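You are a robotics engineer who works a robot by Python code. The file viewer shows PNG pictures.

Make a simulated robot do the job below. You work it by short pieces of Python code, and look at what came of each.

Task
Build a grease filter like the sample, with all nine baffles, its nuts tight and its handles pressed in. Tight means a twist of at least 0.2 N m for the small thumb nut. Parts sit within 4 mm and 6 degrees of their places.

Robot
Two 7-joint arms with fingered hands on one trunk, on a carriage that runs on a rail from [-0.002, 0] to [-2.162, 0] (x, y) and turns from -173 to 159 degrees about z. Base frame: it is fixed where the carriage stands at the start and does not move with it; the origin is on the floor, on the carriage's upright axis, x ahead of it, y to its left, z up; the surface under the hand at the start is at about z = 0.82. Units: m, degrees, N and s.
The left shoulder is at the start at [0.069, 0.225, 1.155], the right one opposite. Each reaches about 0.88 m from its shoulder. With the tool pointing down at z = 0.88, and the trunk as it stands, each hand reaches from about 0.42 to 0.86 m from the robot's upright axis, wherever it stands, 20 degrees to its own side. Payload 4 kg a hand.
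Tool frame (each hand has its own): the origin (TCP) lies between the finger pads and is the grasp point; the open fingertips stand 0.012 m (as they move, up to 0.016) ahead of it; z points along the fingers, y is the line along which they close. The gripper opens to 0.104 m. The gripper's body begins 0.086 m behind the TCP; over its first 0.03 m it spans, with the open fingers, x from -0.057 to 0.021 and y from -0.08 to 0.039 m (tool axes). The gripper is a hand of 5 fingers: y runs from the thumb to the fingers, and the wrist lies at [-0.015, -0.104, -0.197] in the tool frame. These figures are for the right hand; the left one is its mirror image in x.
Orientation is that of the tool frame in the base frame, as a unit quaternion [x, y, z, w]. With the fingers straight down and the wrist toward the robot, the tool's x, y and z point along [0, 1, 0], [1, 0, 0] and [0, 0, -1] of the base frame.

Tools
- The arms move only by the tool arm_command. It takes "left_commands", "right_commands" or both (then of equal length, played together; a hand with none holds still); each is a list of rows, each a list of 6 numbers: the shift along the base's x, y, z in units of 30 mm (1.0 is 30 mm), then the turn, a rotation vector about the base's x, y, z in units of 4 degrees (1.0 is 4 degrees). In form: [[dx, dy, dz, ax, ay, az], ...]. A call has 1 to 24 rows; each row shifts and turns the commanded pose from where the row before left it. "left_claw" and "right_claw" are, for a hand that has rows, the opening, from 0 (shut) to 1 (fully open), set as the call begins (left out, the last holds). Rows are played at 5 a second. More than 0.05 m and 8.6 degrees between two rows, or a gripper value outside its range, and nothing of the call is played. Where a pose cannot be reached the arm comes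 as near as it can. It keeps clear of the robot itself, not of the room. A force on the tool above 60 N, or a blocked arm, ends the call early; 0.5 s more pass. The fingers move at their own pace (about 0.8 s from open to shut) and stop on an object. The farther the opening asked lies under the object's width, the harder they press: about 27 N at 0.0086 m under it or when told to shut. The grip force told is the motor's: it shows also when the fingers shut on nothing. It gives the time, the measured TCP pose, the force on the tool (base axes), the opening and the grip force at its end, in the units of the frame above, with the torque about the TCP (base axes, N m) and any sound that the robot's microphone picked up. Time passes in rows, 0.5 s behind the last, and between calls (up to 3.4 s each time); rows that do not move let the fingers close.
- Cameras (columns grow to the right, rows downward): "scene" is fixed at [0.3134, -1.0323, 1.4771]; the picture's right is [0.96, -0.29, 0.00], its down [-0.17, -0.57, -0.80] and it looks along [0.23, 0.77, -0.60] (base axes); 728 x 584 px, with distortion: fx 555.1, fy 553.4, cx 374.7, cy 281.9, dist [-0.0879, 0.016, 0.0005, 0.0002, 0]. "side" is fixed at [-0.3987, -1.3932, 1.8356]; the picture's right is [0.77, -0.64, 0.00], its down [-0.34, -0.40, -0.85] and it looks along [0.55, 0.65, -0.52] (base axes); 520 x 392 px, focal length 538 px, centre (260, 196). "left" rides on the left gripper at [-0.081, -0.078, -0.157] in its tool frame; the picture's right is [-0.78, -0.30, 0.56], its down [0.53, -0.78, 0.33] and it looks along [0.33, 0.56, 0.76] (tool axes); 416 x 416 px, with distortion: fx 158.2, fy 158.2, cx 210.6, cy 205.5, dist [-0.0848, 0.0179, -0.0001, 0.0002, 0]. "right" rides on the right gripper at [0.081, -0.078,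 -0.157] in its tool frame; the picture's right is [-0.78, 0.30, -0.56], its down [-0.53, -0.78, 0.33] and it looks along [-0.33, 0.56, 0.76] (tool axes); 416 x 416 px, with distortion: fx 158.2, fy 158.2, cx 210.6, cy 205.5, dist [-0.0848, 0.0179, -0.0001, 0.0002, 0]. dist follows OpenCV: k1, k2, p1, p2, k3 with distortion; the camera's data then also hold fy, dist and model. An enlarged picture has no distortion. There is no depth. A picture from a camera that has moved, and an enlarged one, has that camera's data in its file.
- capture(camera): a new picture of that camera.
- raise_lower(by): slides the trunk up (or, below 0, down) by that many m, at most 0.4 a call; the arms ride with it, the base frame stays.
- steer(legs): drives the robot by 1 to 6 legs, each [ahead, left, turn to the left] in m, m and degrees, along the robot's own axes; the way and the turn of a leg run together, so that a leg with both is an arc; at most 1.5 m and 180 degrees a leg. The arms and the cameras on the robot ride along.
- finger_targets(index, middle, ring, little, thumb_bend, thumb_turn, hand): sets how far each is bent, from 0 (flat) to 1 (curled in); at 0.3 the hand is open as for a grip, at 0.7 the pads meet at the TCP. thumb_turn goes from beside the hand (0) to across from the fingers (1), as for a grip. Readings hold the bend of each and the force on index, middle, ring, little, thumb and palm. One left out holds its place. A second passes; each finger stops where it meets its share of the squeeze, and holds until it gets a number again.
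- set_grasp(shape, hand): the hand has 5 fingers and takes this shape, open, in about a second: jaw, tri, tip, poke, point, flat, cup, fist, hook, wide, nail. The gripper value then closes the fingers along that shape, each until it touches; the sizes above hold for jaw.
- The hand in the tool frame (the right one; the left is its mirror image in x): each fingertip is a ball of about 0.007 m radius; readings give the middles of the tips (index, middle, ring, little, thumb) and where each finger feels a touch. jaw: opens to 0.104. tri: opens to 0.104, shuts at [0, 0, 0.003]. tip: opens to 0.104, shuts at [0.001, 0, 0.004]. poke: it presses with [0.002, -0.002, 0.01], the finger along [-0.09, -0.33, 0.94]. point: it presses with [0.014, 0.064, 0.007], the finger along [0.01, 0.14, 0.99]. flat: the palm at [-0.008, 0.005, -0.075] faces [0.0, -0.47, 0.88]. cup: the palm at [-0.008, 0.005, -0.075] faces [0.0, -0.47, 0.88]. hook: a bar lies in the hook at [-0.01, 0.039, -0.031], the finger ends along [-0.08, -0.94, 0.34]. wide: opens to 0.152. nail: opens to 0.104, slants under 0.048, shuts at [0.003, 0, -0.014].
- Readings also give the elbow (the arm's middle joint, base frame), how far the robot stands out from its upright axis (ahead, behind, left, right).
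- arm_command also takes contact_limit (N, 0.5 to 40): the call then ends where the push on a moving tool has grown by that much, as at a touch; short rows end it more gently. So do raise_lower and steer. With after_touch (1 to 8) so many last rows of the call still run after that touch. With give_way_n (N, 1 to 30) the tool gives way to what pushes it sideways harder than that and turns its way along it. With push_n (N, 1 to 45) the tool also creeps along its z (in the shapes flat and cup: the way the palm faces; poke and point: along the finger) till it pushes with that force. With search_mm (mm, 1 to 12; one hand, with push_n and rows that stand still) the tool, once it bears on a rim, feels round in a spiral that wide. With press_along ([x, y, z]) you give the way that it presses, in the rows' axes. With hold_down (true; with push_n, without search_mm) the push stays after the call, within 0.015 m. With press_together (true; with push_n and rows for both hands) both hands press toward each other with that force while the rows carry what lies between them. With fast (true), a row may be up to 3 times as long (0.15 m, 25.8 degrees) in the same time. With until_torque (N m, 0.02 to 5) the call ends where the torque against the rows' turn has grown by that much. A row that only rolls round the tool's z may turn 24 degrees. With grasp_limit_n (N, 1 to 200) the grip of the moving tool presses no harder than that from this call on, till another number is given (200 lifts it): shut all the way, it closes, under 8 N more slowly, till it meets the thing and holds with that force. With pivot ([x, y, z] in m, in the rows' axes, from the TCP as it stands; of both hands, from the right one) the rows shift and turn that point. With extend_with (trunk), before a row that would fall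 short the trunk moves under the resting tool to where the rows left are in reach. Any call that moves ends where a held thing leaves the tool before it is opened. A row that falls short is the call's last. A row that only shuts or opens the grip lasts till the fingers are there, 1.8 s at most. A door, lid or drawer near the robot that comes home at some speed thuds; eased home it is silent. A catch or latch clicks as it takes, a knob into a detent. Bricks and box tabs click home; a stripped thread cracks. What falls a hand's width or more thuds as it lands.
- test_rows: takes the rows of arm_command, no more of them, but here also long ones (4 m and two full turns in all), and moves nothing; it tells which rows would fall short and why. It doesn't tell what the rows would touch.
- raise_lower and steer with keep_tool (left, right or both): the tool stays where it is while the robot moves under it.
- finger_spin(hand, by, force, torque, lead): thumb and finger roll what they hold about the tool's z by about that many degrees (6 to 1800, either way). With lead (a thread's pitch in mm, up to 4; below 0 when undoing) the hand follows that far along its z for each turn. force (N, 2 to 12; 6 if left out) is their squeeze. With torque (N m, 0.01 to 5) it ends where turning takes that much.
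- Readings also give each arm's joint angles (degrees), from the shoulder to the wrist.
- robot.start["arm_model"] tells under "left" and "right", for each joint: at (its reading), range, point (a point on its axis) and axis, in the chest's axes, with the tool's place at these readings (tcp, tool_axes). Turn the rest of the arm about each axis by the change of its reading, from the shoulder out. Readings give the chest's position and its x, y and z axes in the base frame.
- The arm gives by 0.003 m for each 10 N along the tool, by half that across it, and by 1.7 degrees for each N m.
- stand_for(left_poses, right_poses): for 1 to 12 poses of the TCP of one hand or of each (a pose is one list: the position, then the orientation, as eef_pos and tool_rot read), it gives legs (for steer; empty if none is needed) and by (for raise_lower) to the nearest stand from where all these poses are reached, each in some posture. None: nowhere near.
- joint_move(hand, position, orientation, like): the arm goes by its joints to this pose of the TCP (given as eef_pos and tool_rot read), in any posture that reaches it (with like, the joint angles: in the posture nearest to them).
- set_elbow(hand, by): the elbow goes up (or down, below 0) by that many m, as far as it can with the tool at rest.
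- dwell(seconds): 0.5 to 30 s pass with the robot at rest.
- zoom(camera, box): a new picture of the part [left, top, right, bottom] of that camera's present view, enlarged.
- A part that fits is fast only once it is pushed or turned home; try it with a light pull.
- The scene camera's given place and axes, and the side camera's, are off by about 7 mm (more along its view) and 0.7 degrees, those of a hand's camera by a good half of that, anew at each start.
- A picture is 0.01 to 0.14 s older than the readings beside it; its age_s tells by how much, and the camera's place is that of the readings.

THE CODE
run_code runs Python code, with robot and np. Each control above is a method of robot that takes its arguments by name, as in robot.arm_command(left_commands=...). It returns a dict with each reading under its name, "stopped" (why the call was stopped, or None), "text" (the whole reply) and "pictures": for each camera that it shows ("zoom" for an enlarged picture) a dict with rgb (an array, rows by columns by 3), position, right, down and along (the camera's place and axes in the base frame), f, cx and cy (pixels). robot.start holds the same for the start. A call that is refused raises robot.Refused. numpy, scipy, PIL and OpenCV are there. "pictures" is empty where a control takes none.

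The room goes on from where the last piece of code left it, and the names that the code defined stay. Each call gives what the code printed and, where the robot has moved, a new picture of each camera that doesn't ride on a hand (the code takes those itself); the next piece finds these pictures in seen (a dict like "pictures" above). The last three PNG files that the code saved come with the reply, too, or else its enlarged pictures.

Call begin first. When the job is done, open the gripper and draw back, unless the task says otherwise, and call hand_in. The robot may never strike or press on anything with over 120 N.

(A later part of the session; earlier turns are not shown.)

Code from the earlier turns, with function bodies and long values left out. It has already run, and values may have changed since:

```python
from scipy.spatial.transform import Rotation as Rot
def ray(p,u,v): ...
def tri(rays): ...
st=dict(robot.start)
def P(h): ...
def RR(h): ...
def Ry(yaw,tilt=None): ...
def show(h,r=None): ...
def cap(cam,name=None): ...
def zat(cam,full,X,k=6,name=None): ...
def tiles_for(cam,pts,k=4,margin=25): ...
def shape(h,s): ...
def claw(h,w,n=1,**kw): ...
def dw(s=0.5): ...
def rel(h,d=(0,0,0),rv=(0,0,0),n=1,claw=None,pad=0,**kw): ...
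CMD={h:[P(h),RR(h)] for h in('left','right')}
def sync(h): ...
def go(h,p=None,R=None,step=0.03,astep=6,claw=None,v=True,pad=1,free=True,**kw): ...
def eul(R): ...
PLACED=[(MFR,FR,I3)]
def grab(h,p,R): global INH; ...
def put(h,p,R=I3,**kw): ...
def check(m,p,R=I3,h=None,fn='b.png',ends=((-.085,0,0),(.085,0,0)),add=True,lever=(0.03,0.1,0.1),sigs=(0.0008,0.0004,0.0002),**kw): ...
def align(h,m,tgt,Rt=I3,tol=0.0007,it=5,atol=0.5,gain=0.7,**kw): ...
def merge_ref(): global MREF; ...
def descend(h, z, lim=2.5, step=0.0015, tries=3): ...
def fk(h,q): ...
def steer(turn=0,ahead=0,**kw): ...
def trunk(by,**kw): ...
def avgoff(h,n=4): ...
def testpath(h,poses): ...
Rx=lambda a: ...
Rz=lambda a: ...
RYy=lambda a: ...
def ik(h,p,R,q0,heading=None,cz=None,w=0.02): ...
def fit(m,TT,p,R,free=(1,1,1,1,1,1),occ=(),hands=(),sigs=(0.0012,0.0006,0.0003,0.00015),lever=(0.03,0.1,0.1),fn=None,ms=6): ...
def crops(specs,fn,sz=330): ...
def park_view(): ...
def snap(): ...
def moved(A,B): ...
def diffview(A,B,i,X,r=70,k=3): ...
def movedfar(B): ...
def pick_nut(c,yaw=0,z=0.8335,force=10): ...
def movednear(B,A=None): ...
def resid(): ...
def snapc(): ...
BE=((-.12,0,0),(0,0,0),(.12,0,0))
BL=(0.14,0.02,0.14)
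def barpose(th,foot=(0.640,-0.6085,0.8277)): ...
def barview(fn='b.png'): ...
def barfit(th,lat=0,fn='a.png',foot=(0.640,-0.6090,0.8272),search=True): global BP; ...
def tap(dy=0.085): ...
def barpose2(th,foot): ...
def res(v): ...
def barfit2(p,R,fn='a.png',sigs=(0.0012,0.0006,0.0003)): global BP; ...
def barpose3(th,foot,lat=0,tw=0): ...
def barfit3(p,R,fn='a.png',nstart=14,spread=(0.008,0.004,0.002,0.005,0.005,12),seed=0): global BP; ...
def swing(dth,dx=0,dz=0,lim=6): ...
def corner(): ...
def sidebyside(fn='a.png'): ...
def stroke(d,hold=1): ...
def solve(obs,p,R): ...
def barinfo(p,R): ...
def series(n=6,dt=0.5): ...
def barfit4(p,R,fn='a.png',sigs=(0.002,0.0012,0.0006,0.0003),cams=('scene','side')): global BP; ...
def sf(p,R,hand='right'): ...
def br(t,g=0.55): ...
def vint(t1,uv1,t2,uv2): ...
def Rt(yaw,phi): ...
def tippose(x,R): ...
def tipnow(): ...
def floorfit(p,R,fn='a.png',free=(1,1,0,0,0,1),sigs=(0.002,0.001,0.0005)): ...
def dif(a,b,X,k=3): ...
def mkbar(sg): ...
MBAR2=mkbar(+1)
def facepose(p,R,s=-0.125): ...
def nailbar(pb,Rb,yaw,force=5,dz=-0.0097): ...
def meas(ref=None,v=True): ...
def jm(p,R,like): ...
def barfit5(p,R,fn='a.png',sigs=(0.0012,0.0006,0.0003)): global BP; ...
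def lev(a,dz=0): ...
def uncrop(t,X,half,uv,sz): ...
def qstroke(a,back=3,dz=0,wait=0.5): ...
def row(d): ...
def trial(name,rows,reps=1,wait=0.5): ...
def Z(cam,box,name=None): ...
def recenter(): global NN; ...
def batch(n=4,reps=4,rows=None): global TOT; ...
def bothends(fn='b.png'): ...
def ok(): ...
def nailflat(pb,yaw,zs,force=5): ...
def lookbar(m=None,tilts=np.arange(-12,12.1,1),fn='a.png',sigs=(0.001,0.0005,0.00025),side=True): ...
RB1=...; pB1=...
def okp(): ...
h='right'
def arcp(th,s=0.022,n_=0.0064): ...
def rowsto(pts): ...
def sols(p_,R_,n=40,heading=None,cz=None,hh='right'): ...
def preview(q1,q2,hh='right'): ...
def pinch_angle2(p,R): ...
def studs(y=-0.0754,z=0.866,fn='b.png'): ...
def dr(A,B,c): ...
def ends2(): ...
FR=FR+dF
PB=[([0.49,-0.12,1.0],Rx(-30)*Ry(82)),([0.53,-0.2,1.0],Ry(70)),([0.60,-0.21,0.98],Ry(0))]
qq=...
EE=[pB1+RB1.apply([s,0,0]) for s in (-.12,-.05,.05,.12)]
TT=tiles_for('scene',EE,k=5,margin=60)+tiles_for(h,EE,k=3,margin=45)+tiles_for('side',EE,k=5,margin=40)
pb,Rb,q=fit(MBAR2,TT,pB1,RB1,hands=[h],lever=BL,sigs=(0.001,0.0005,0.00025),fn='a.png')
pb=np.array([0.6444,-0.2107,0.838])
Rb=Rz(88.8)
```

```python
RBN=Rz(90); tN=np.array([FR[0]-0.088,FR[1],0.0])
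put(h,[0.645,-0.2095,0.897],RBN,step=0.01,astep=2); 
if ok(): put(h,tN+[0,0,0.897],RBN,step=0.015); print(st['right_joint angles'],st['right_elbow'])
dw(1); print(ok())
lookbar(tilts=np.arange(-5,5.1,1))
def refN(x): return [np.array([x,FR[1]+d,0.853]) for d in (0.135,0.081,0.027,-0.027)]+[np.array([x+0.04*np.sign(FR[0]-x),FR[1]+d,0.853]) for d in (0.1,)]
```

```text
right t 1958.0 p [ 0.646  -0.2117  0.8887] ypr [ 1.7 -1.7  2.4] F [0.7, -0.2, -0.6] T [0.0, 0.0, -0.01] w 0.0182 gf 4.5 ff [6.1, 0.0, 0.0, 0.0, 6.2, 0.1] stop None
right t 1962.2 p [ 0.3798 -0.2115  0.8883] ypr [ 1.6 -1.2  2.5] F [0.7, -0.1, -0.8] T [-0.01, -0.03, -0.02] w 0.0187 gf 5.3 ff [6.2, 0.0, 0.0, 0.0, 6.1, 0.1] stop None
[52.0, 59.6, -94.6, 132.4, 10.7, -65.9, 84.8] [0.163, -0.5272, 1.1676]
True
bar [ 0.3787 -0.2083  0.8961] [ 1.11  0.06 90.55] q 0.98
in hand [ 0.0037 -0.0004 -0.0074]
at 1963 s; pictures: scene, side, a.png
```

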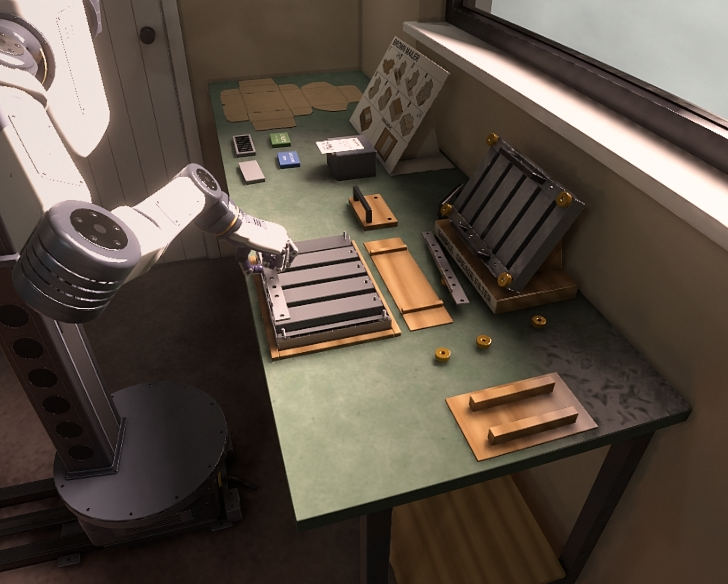

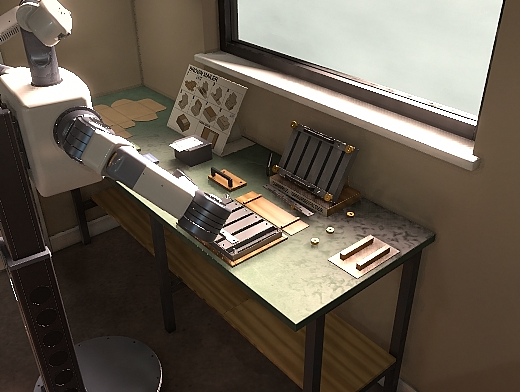

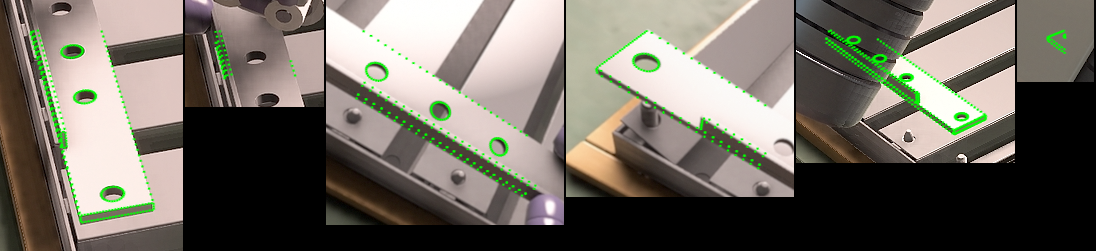

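```python
merge_ref()
KW=dict(ends=((-.125,0,0),(-.05,0,0),(.05,0,0),(.125,0,0)),lever=BL,refpts=refN(tN[0]))
put(h,tN+[0,0,0.882],RBN,step=0.005,free=False)
print(align(h,MBAR2,tN+[0,0,0.8755],RBN,tol=0.0006,it=4,atol=0.25,**KW)); print(ok(),INH[0])
def bstuds(x,z=0.868,fn='b.png'): crops([('scene',[x,FR[1]-0.135,z],0.02),('side',[x,FR[1]-0.135,z],0.02),(h,[x,FR[1]+0.135*np.sign(RR(h).apply([1,0,0])[1]),z],0.02),('scene',[x,FR[1]+0.135,z],0.02)],fn)
bstuds(tN[0])
```

```text
right t 1964.4 p [ 0.3794 -0.2122  0.8753] ypr [ 1.3 -2.4  2.5] F [0.5, 0.0, -0.2] T [0.01, -0.03, -0.01] w 0.0187 gf 5.1 ff [6.1, 0.0, 0.0, 0.0, 6.1, 0.0] stop None
hand cam sees frame off by [0.15 0.42 0.  ] [ 0.    0.   -0.04] 1.0
part [ 0.378  -0.2114  0.8764] [ 0.24  0.53 89.88] q 1.05 vs guess [-0.3 -2.   0.9]
hand cam sees frame off by [-0.79  0.7   0.  ] [0.   0.   0.01] 0.91
part [ 0.3787 -0.2096  0.8754] [-0.21  0.25 89.79] q 1.01 vs guess [ 0.6  0.4 -0.4]
True
True [ 0.0021 -0.     -0.008 ]
at 1967 s; pictures: scene, side, a.png, b.png
```

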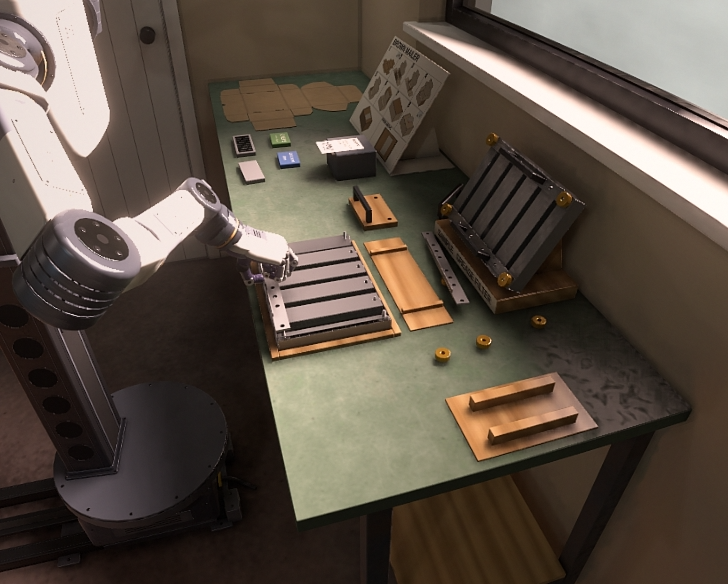

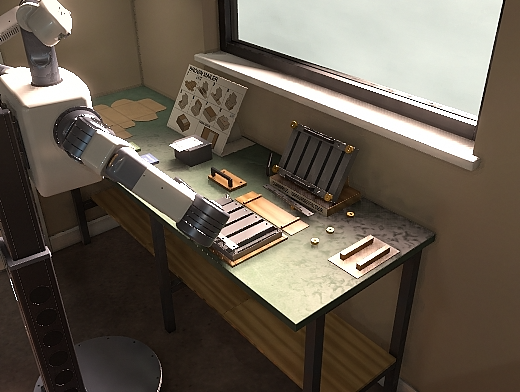

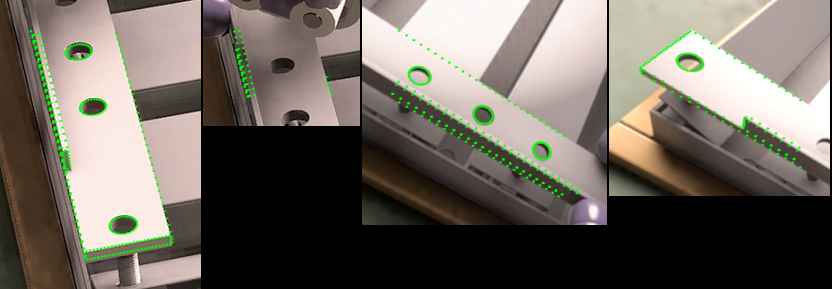

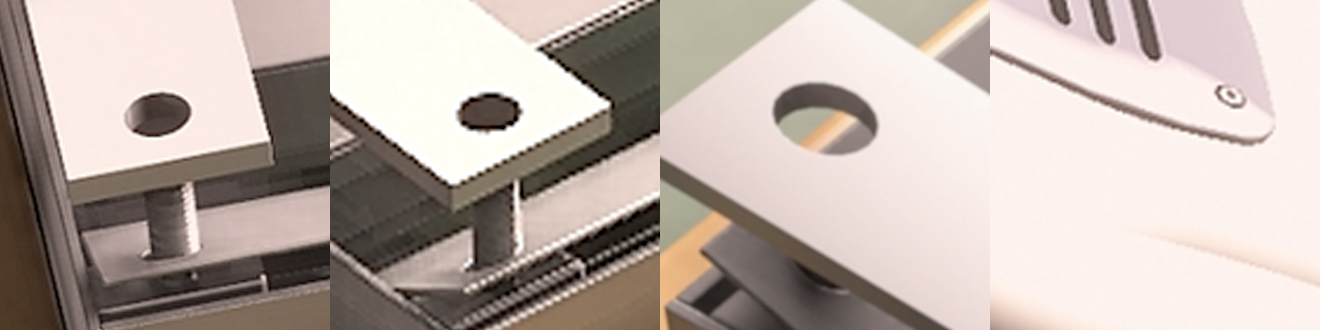

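```python
put(h,tN+[0,0,0.8735],RBN,free=False,v=False)
descend(h,0.868,lim=1.5); dw(); show(h); bstuds(tN[0])
```

```text
right t 1968.1 p [ 0.3796 -0.211   0.8596] ypr [ 1.1 -2.5  3. ] F [0.0, -0.1, -0.8] T [0.0, -0.02, -0.03] w 0.0187 gf 5.2 ff [6.1, 0.0, 0.0, 0.1, 6.1, 0.0] stop None
right t 1968.6 p [ 0.3795 -0.211   0.8596] ypr [ 1.1 -2.5  3. ] F [-0.2, 0.1, -0.7] T [0.04, -0.01, 0.02] w 0.0187 gf 5.1 ff [6.2, 0.0, 0.1, 0.0, 6.1, 0.0] stop None
at 1969 s; pictures: scene, side, b.png
```

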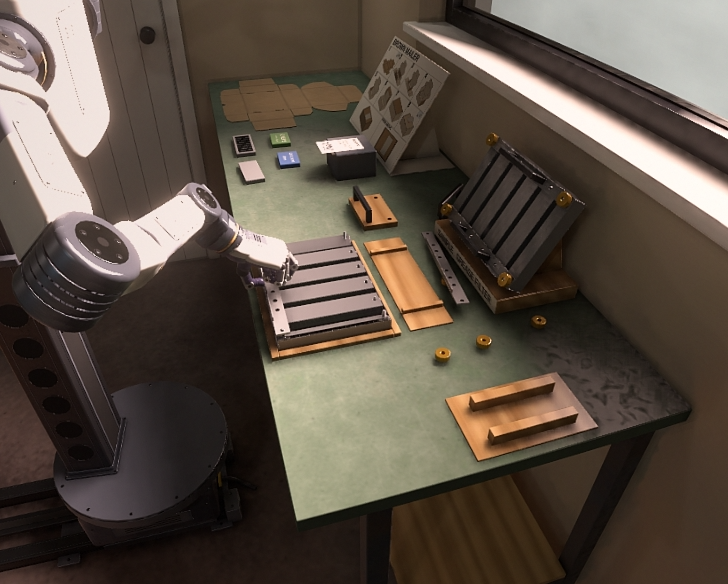

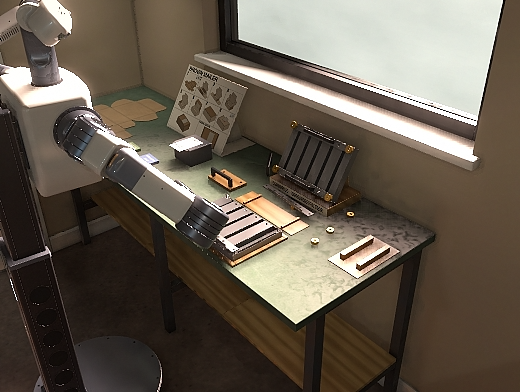

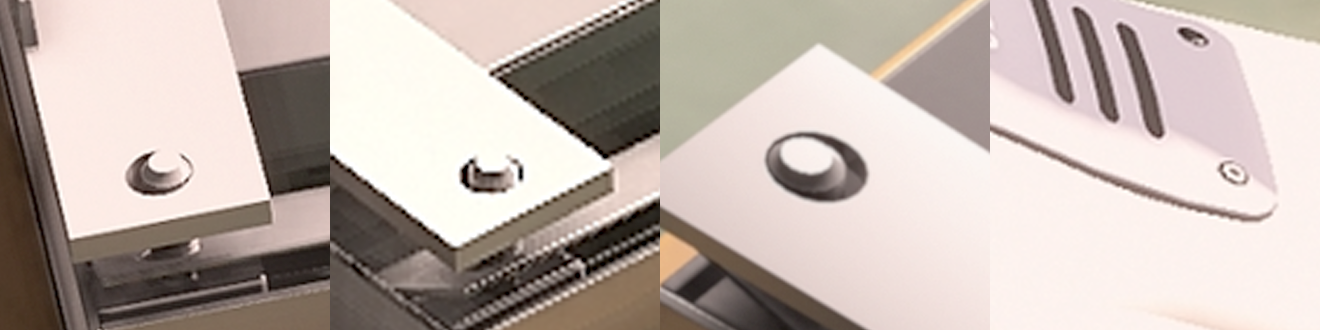

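```python
rel(h,[0.0003,0.0003,0],n=1)
descend(h,0.8615,lim=1.5,tries=2); dw(); show(h); bstuds(tN[0],z=0.862)
crops([('scene',[0.378,FR[1]-0.03,0.86],0.05),(h,[0.378,FR[1]+0.03,0.86],0.05)],'a.png',sz=500); print(st['right_fingertips'])
```

```text
right t 1970.6 p [ 0.3783 -0.211   0.8535] ypr [ 1.1 -2.5  3. ] F [-0.6, 0.3, -1.0] T [0.03, 0.02, 0.0] w 0.0187 gf 5.1 ff [6.2, 0.1, 0.0, 0.0, 6.3, 0.0] stop None
right t 1971.1 p [ 0.3782 -0.2109  0.8534] ypr [ 1.1 -2.5  3. ] F [0.1, 0.1, -0.3] T [-0.04, 0.0, 0.0] w 0.0187 gf 4.9 ff [6.2, 0.1, 0.1, 0.0, 6.0, 0.1] stop None
[[0.0025, 0.0151, -0.0135], [-0.0092, -0.0033, -0.0574], [-0.0249, -0.0055, -0.0647], [-0.0369, -0.0059, -0.0682], [0.0026, -0.0181, -0.0148]]
at 1971 s; pictures: scene, side, b.png, a.png
```

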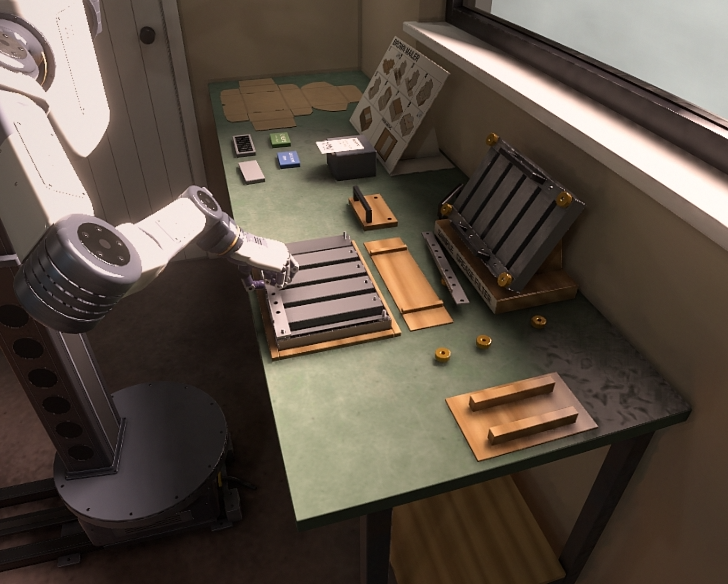

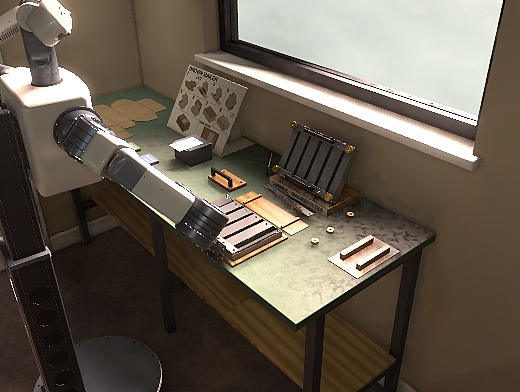

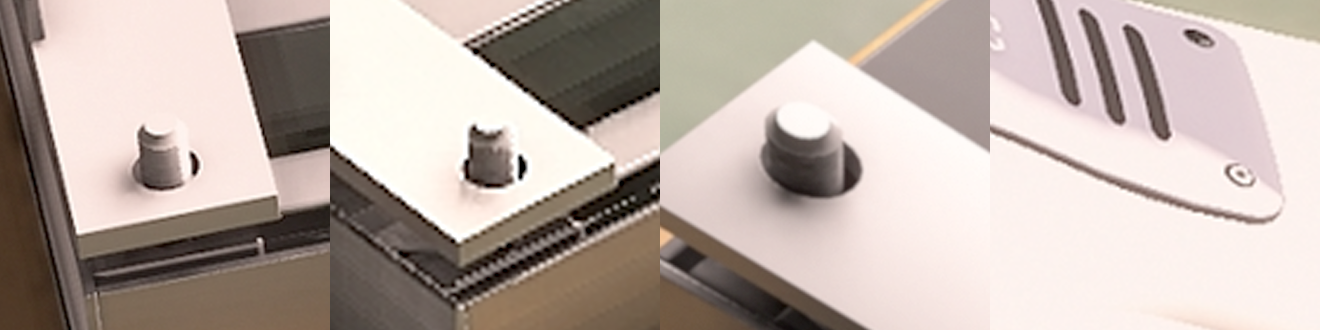

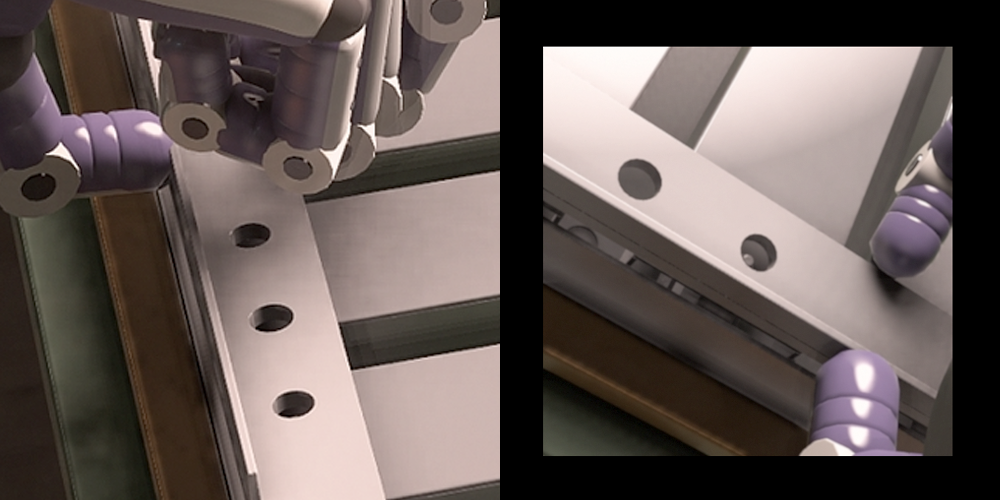

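```python
descend(h,0.859,lim=1.5,tries=1); dw(); show(h)
claw(h,0.030,4); show(h); print(st['right_fingertips'])
r=go(h,CMD[h][0]+[0,0,0.02],step=0.004,contact_limit=3,free=False)
go(h,CMD[h][0]+[0,0,0.03]); go(h,[0.52,-0.15,0.97],Ry(0))
pN,RN=check(MBAR2,tN+[0,0,0.8555],RBN,h=None,add=False,ends=BE,lever=BL,sigs=(0.0015,0.0008,0.0004,0.0002),fn='a.png')
crops([('scene',[0.378,FR[1]-0.135,0.855],0.022),('side',[0.378,FR[1]-0.135,0.855],0.022),('scene',[0.378,FR[1]+0.135,0.855],0.022),('side',[0.378,FR[1]+0.135,0.855],0.022)],'b.png')
```

```text
right t 1971.7 p [ 0.3793 -0.2106  0.8505] ypr [ 1.1 -2.5  3. ] F [0.2, 0.2, 0.8] T [-0.02, -0.01, -0.05] w 0.0187 gf 4.7 ff [6.3, 0.0, 0.1, 0.0, 6.4, 0.1] stop None
right t 1972.3 p [ 0.3793 -0.2107  0.8505] ypr [ 1.1 -2.5  3. ] F [0.0, 0.5, -0.3] T [0.0, -0.01, 0.0] w 0.0187 gf 4.7 ff [6.3, 0.0, 0.0, 0.0, 6.2, 0.0] stop None
right t 1973.9 p [ 0.3793 -0.2107  0.8505] ypr [ 1.1 -2.5  3. ] F [0.3, -0.3, 0.6] T [0.0, 0.01, 0.04] w 0.0297 gf 0.0 ff [0.0, 0.0, 0.0, 0.1, 0.0, 0.0] stop None
[[0.0015, 0.022, -0.0139], [-0.0096, -0.0032, -0.0464], [-0.0252, -0.007, -0.0554], [-0.0359, -0.0077, -0.0623], [0.0019, -0.0234, -0.0152]]
right t 1975.6 p [ 0.3784 -0.2091  0.8708] ypr [ 1.1 -2.5  3. ] F [0.2, -0.4, 0.9] T [0.04, 0.02, -0.01] w 0.0297 gf 0.1 ff [0.0, 0.1, 0.1, 0.1, 0.1, 0.0] stop None
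right t 1976.4 p [ 0.3797 -0.2102  0.902 ] ypr [ 1.1 -2.5  3. ] F [-0.1, 0.4, -0.4] T [0.01, 0.01, 0.01] w 0.0297 gf 0.0 ff [0.1, 0.0, 0.1, 0.0, 0.0, 0.0] stop None
right t 1978.3 p [ 0.5204 -0.1498  0.9701] ypr [0.2 0.1 0.1] F [0.4, -0.2, -0.7] T [0.01, 0.0, 0.03] w 0.0301 gf 0.1 ff [0.0, 0.1, 0.1, 0.0, 0.0, 0.1] stop None
seated [ 0.3786 -0.217   0.8641] [-6.22  0.44 89.97] 1.26
at 1978 s; pictures: scene, side, a.png, b.png
```

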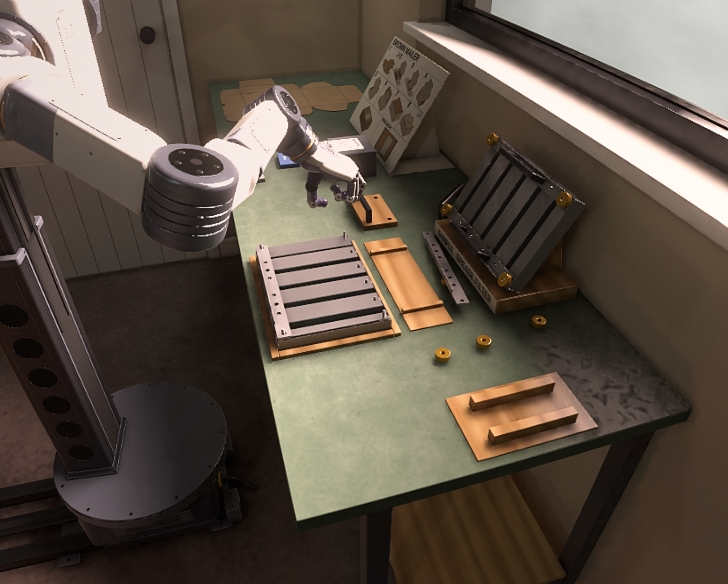

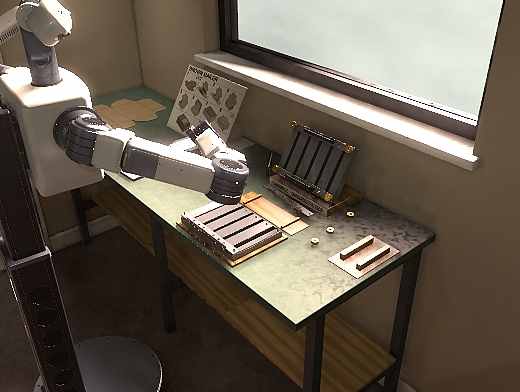

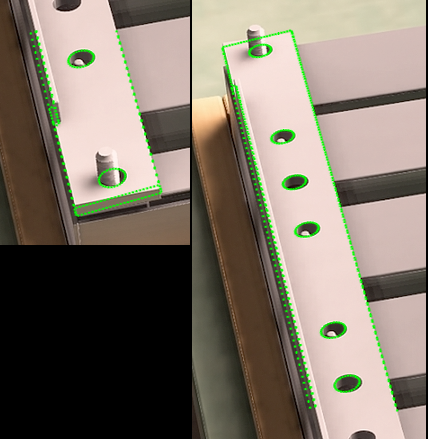

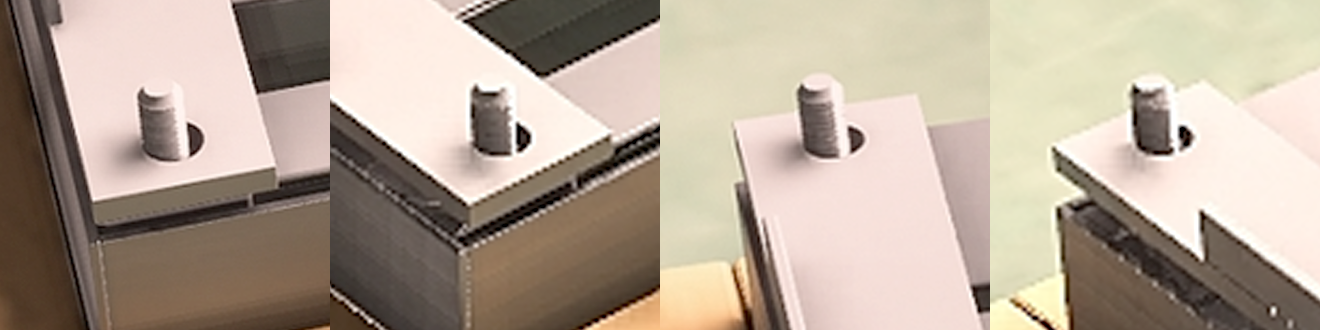

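```python
PLACED.append((MBAR2,tN+[0.0005,0,0.858],RBN))
go(h,[0.62,-0.33,1.0],Ry(0))
fh=cap(h,'a.png'); f_=cap('scene'); zat('scene',f_,np.array([0.735,-0.2,0.85]),4.5,'b.png')
fs=cap('side'); zat('side',fs,np.array([0.735,-0.2,0.85]),4,'c.png')
```

```text
right t 1980.3 p [ 0.6179 -0.3292  1.0001] ypr [0.2 0.1 0.1] F [-0.9, 0.2, -0.2] T [0.01, 0.03, 0.0] w 0.0301 gf 0.0 ff [0.1, 0.0, 0.0, 0.1, 0.1, 0.0] stop None
at 1980 s; pictures: scene, side, a.png, b.png, c.png
```

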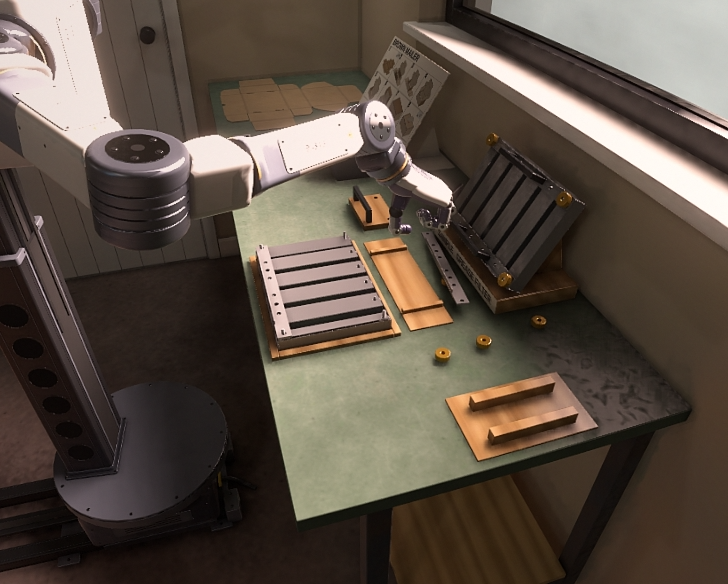

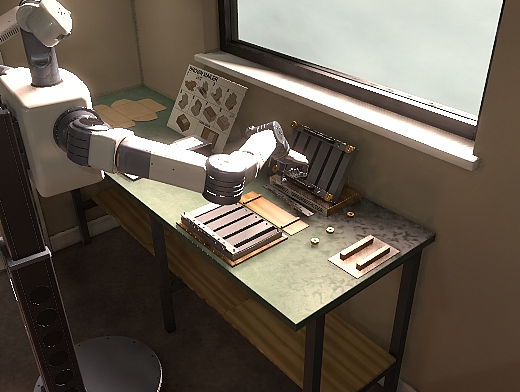

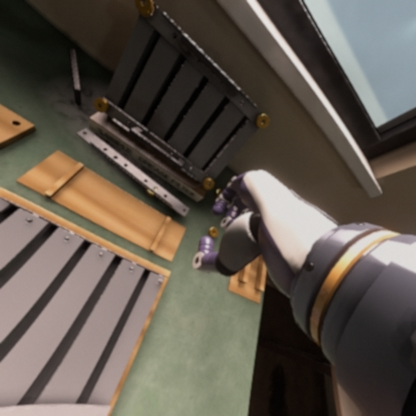

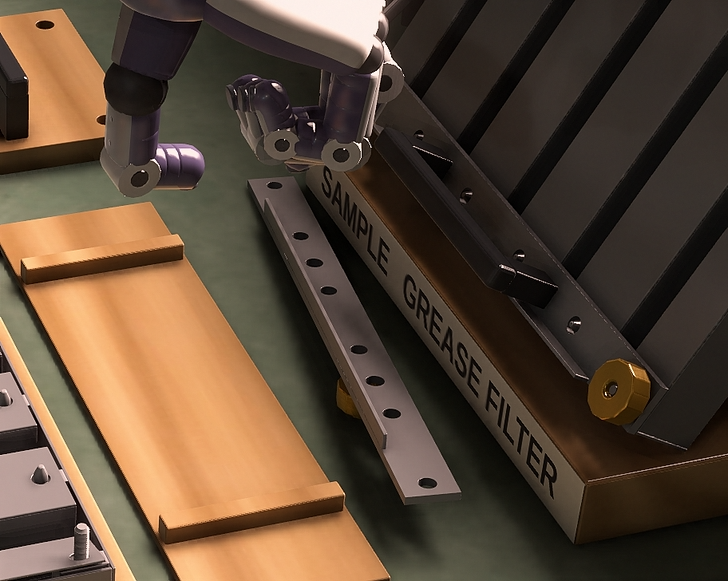

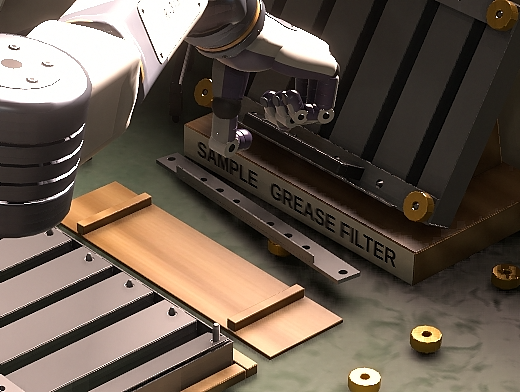

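```python
zs1=zat('scene',f_,np.array([0.735,-0.2,0.85]),4.5); zs2=zat('side',fs,np.array([0.735,-0.2,0.85]),4)
for nm,a1,a2 in [('handle corner',(500,268),(340,168)),('handle far',(383,130),(247,113)),('stand top',(583,485),(413,248)),('stand bot',(576,543),(412,285)),('rack base +y+x',(152,203),(112,181)),('rack blk -y+x',(343,484),(303,286)),('rack blk -y-x',(166,517),(233,319)),('sample nut',(612,390),(417,206)),('nut4',(349,392),(277,241))]:
    X,e=tri([ray(zs1,*a1),ray(zs2,*a2)]); print(nm,np.round(X,4),np.round(e,4))
pg=np.array([0.7281,-0.1983,0.8349]); ex=np.array([0.7473,-0.0653,0.8246])-np.array([0.7089,-0.3312,0.8451]); ex/=np.linalg.norm(ex)
ey=np.cross([0,0,1],ex); ey/=np.linalg.norm(ey); Rg=Rot.from_matrix(np.c_[ex,ey,np.cross(ex,ey)])
EE=[pg+Rg.apply([s,0,0]) for s in (-.12,-.05,.05,.12)]
TT=tiles_for('scene',EE,k=5,margin=60)+tiles_for(h,EE,k=4,margin=45)+tiles_for('side',EE,k=5,margin=40)
pB2,RB2,q=fit(MBAR2,TT,pg,Rg,hands=[h],lever=BL,sigs=(0.001,0.0005,0.00025),fn='a.png'); print(pB2,eul(RB2),q)
```

```text
handle corner [ 0.7657 -0.2668  0.8983] [0.0015 0.0015]
handle far [ 0.7593 -0.1551  0.9063] [0.0005 0.0005]
stand top [ 0.7618 -0.3624  0.8595] [0.0025 0.0025]
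stand bot [ 0.7685 -0.3566  0.8191] [0. 0.]
rack base +y+x [ 0.6875 -0.05    0.8159] [0.0007 0.0007]
rack blk -y+x [ 0.6801 -0.3127  0.8354] [0.0011 0.0011]
rack blk -y-x [ 0.6018 -0.3116  0.8355] [0.0005 0.0005]
sample nut [ 0.7775 -0.3481  0.8909] [0. 0.]
nut4 [ 0.708  -0.252   0.8373] [0.0013 0.0013]
[ 0.7284 -0.1979  0.8348] [ 0.88  4.29 81.84] 1.0478939038761232
at 1980 s; pictures: a.png
```

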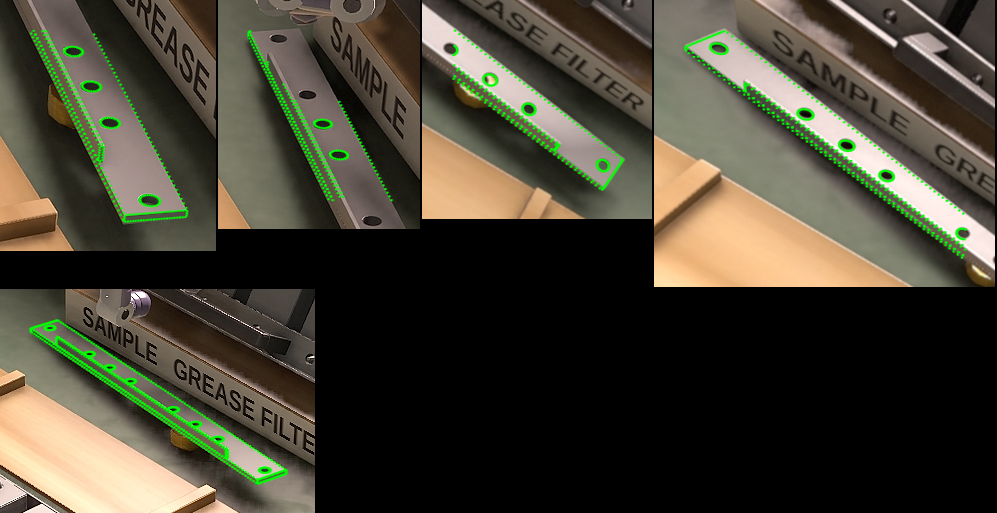

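```python
def intool(X): return np.round(RR(h).inv().apply(X-P(h)),4)
for nm,a1,a2 in [('thumb IP',(140,180),(243,140)),('little PIP',(343,156),(327,116)),('little DIP',(283,146),(305,116))]:
    X,e=tri([ray(zs1,*a1),ray(zs2,*a2)]); print(nm,intool(X),np.round(e,4))
def ony(t,u,v,y):
    o,d=ray(t,u,v); return o+d*(y-o[1])/d[1]
print('index PIP',intool(ony(zs1,385,82,P(h)[1]+0.0)),intool(ony(zs1,403,80,P(h)[1]+0.0)))
crops([('scene',P(h)+[0.02,0,0.03],0.055),('side',P(h)+[0.02,0,0.03],0.055),(h,P(h)+[0.02,0,0.03],0.05)],'a.png',sz=520)
```

```text
thumb IP [-0.0291 -0.0515 -0.035 ] [0.0024 0.0024]
little PIP [-0.0515  0.0139 -0.044 ] [0. 0.]
little DIP [-0.05   -0.0082 -0.0511] [0.0002 0.0002]
index PIP [-0.0002  0.0527 -0.039 ] [-0.0002  0.0598 -0.0387]
at 1980 s; pictures: a.png
```

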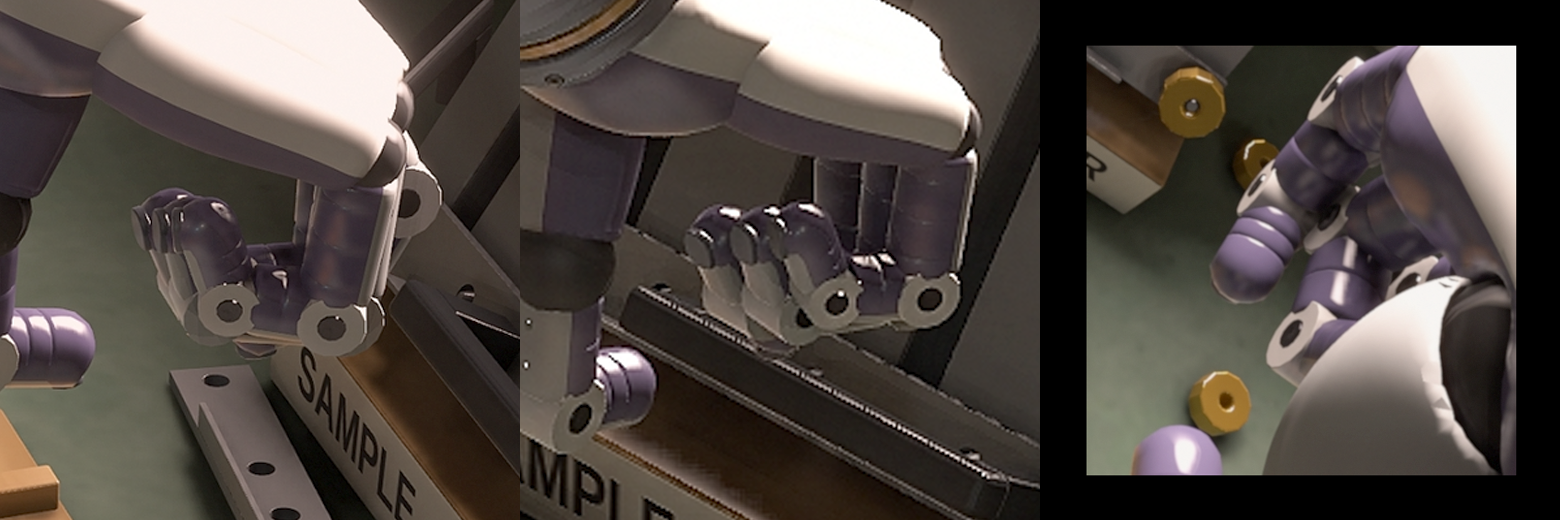

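```python
gp=pB2+RB2.apply([-0.131,0,0]); print(gp)
Rg=Rz(-12)*RYy(-10)*Ry(0)
tg=gp-Rg.apply([0.0026,-0.0004,-0.0110])
testpath(h,[(tg+[-0.02,0,0.07],Rg),(tg,Rg)])
go(h,tg+[-0.02,0,0.07],Rg,claw=0.032/0.104,step=0.02); print(st['right_joint angles'],st['right_elbow'])
r=go(h,tg+[-0.003,0,0.025],step=0.005,contact_limit=2,free=False)
if not r['stopped']:
    o=avgoff(h,2); print(o)
    r=go(h,tg-o,step=0.002,contact_limit=2,free=False)
crops([('scene',gp+[0.015,0,0.015],0.05),('side',gp+[0.015,0,0.015],0.05),(h,gp+[0.015,0,0.01],0.045)],'a.png',sz=500); print(st['right_fingertips'])
```

```text
[ 0.7099 -0.3273  0.8446]
every row is in reach
right t 1982.3 p [ 0.6932 -0.3318  0.903 ] ypr [-12.2  -9.8  -2.4] F [-0.7, 0.3, 1.0] T [-0.04, 0.0, 0.01] w 0.0313 gf 0.1 ff [0.0, 0.0, 0.0, 0.0, 0.1, 0.1] stop None
[64.0, 38.2, -82.8, 72.1, 30.5, -45.2, 63.7] [0.2778, -0.4499, 1.1662]
right t 1984.7 p [ 0.7077 -0.3308  0.8575] ypr [-12.2  -9.6  -2.4] F [-0.3, 1.0, 0.5] T [-0.02, 0.0, 0.01] w 0.0313 gf 0.0 ff [0.0, 0.0, 0.0, 0.0, 0.1, 0.0] stop None
[[-0.0001 -0.0006 -0.0006]
 [ 0.0002 -0.0005  0.0001]]
[ 0.0001 -0.0006 -0.0003]
right t 1990.0 p [ 0.7121 -0.3297  0.8334] ypr [-12.2  -9.8  -2.3] F [0.6, -0.3, 0.4] T [-0.02, 0.01, 0.01] w 0.0313 gf 0.0 ff [0.1, 0.1, 0.1, 0.0, 0.0, 0.0] stop None
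[[0.0024, 0.0232, -0.0138], [-0.0096, -0.0032, -0.0464], [-0.0254, -0.0072, -0.0556], [-0.0359, -0.0077, -0.0623], [0.0021, -0.024, -0.0154]]
at 1990 s; pictures: scene, side, a.png
```

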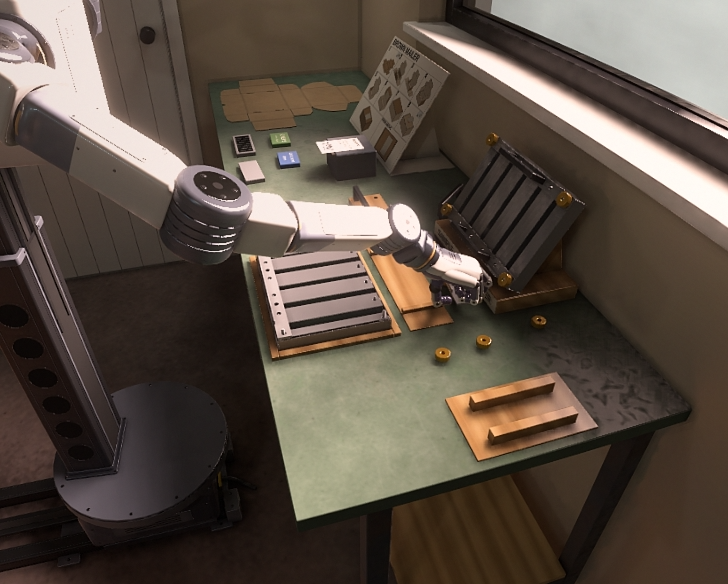

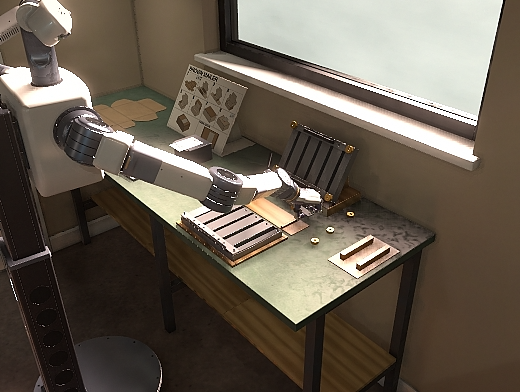

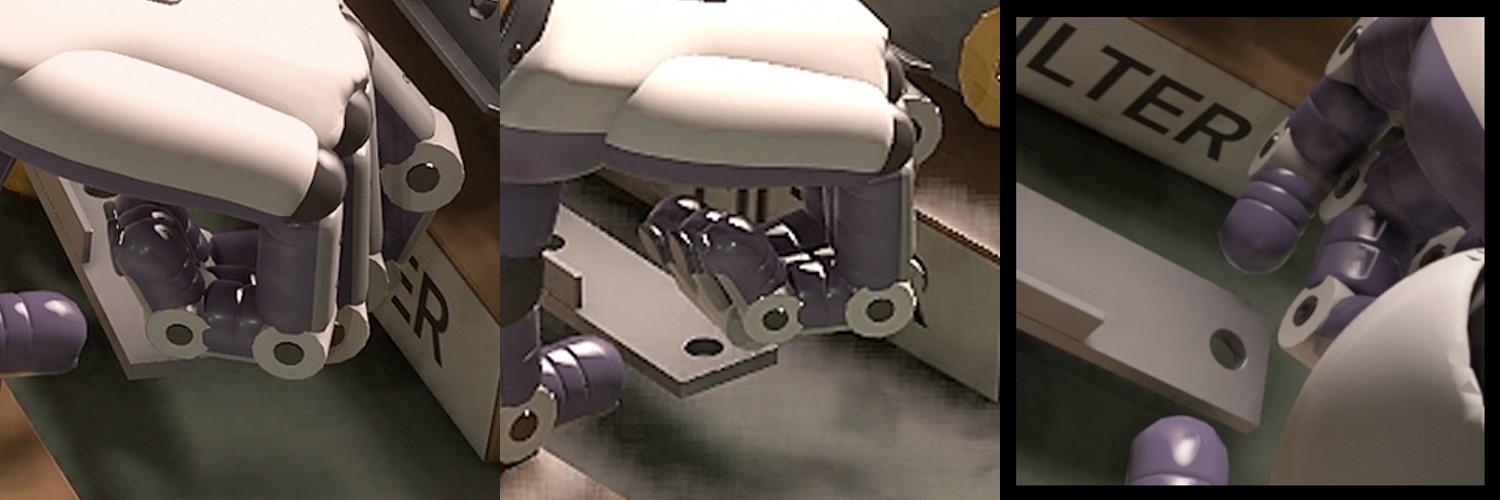

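```python
claw(h,0.0,5,grasp_limit_n=5); show(h); print(st['right_fingertips'])
if ok():
    rel(h,[-0.001,0,0.007],n=3,pad=2); show(h); print(ok(),st['right_fingertips'])
crops([('scene',gp+[0.0,0.04,0.0],0.07),('side',gp+[0.0,0.04,0.0],0.07),(h,gp+[0.0,0.02,0.005],0.045)],'a.png',sz=500)
```

```text
right t 1991.8 p [ 0.7119 -0.3297  0.8335] ypr [-12.   -9.8  -2.4] F [-0.5, 0.6, -0.4] T [-0.02, 0.01, 0.06] w 0.0171 gf 5.0 ff [6.0, 0.1, 0.0, 0.0, 6.2, 0.1] stop None
[[0.0027, 0.0162, -0.0132], [-0.0091, -0.0037, -0.0544], [-0.0253, -0.0064, -0.063], [-0.0361, -0.0074, -0.0683], [0.0031, -0.0173, -0.0143]]
right t 1992.9 p [ 0.7111 -0.3297  0.841 ] ypr [-12.2  -9.8  -2.4] F [-0.1, -0.1, 0.3] T [0.0, 0.0, 0.03] w 0.0171 gf 5.0 ff [5.9, 0.0, 0.0, 0.0, 6.5, 0.1] stop None
True [[0.0027, 0.0162, -0.0132], [-0.0078, -0.0038, -0.057], [-0.0253, -0.0064, -0.063], [-0.0353, -0.0074, -0.0689], [0.0031, -0.0173, -0.0143]]
at 1993 s; pictures: scene, side, a.png
```

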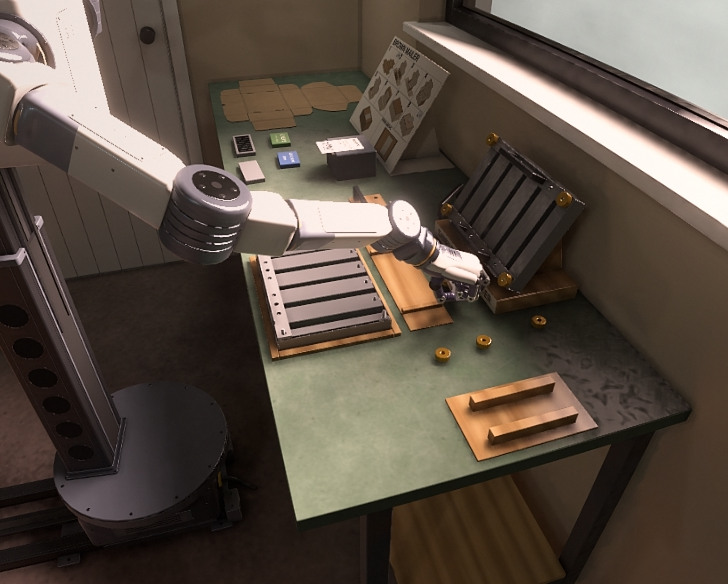

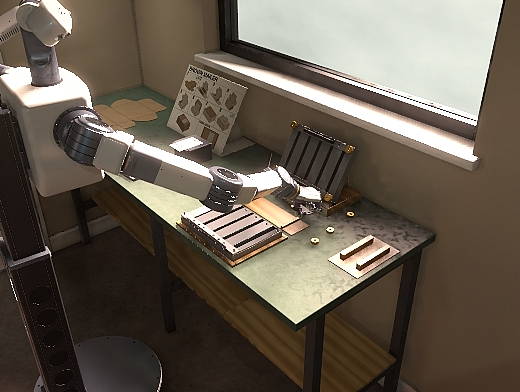

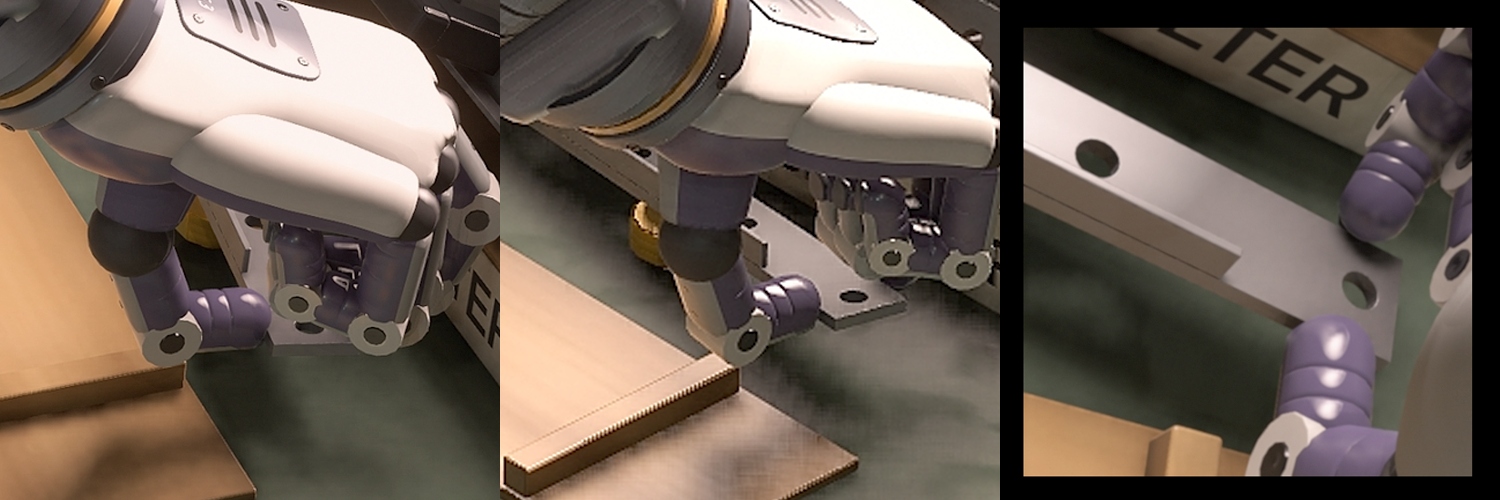

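```python
GI=np.array([0.0026,-0.0004,-0.0110])
def gput(p,R,**k): return go(h,np.array(p)-R.apply(GI)-o,R,free=False,**k)
r=gput([0.695,-0.327,0.854],Rz(-13)*RYy(-4)*Ry(0),step=0.004,astep=1.5,contact_limit=2.5)
if ok(): r=gput([0.650,-0.333,0.852],Rz(-20)*RYy(-1)*Ry(0),step=0.005,astep=1.5,contact_limit=2.5)
print(ok())
crops([('scene',[0.66,-0.28,0.84],0.08),('side',[0.66,-0.28,0.84],0.08),(h,[0.66,-0.31,0.84],0.045)],'a.png',sz=500)
cap(h,'b.png')
```

```text
right t 1994.4 p [ 0.6959 -0.3303  0.8436] ypr [-12.8  -3.7  -0.8] F [0.6, 0.0, 0.0] T [-0.05, -0.01, -0.02] w 0.0176 gf 4.9 ff [5.9, 0.0, 0.1, 0.1, 7.7, 0.0] stop None
right t 1997.0 p [ 0.6487 -0.3347  0.8389] ypr [-20.   -0.9  -0.2] F [1.0, -0.8, -0.3] T [-0.02, 0.01, 0.01] w 0.0176 gf 4.6 ff [5.2, 0.0, 0.0, 0.1, 5.5, 0.0] stop None
True
at 1997 s; pictures: scene, side, a.png, b.png
```

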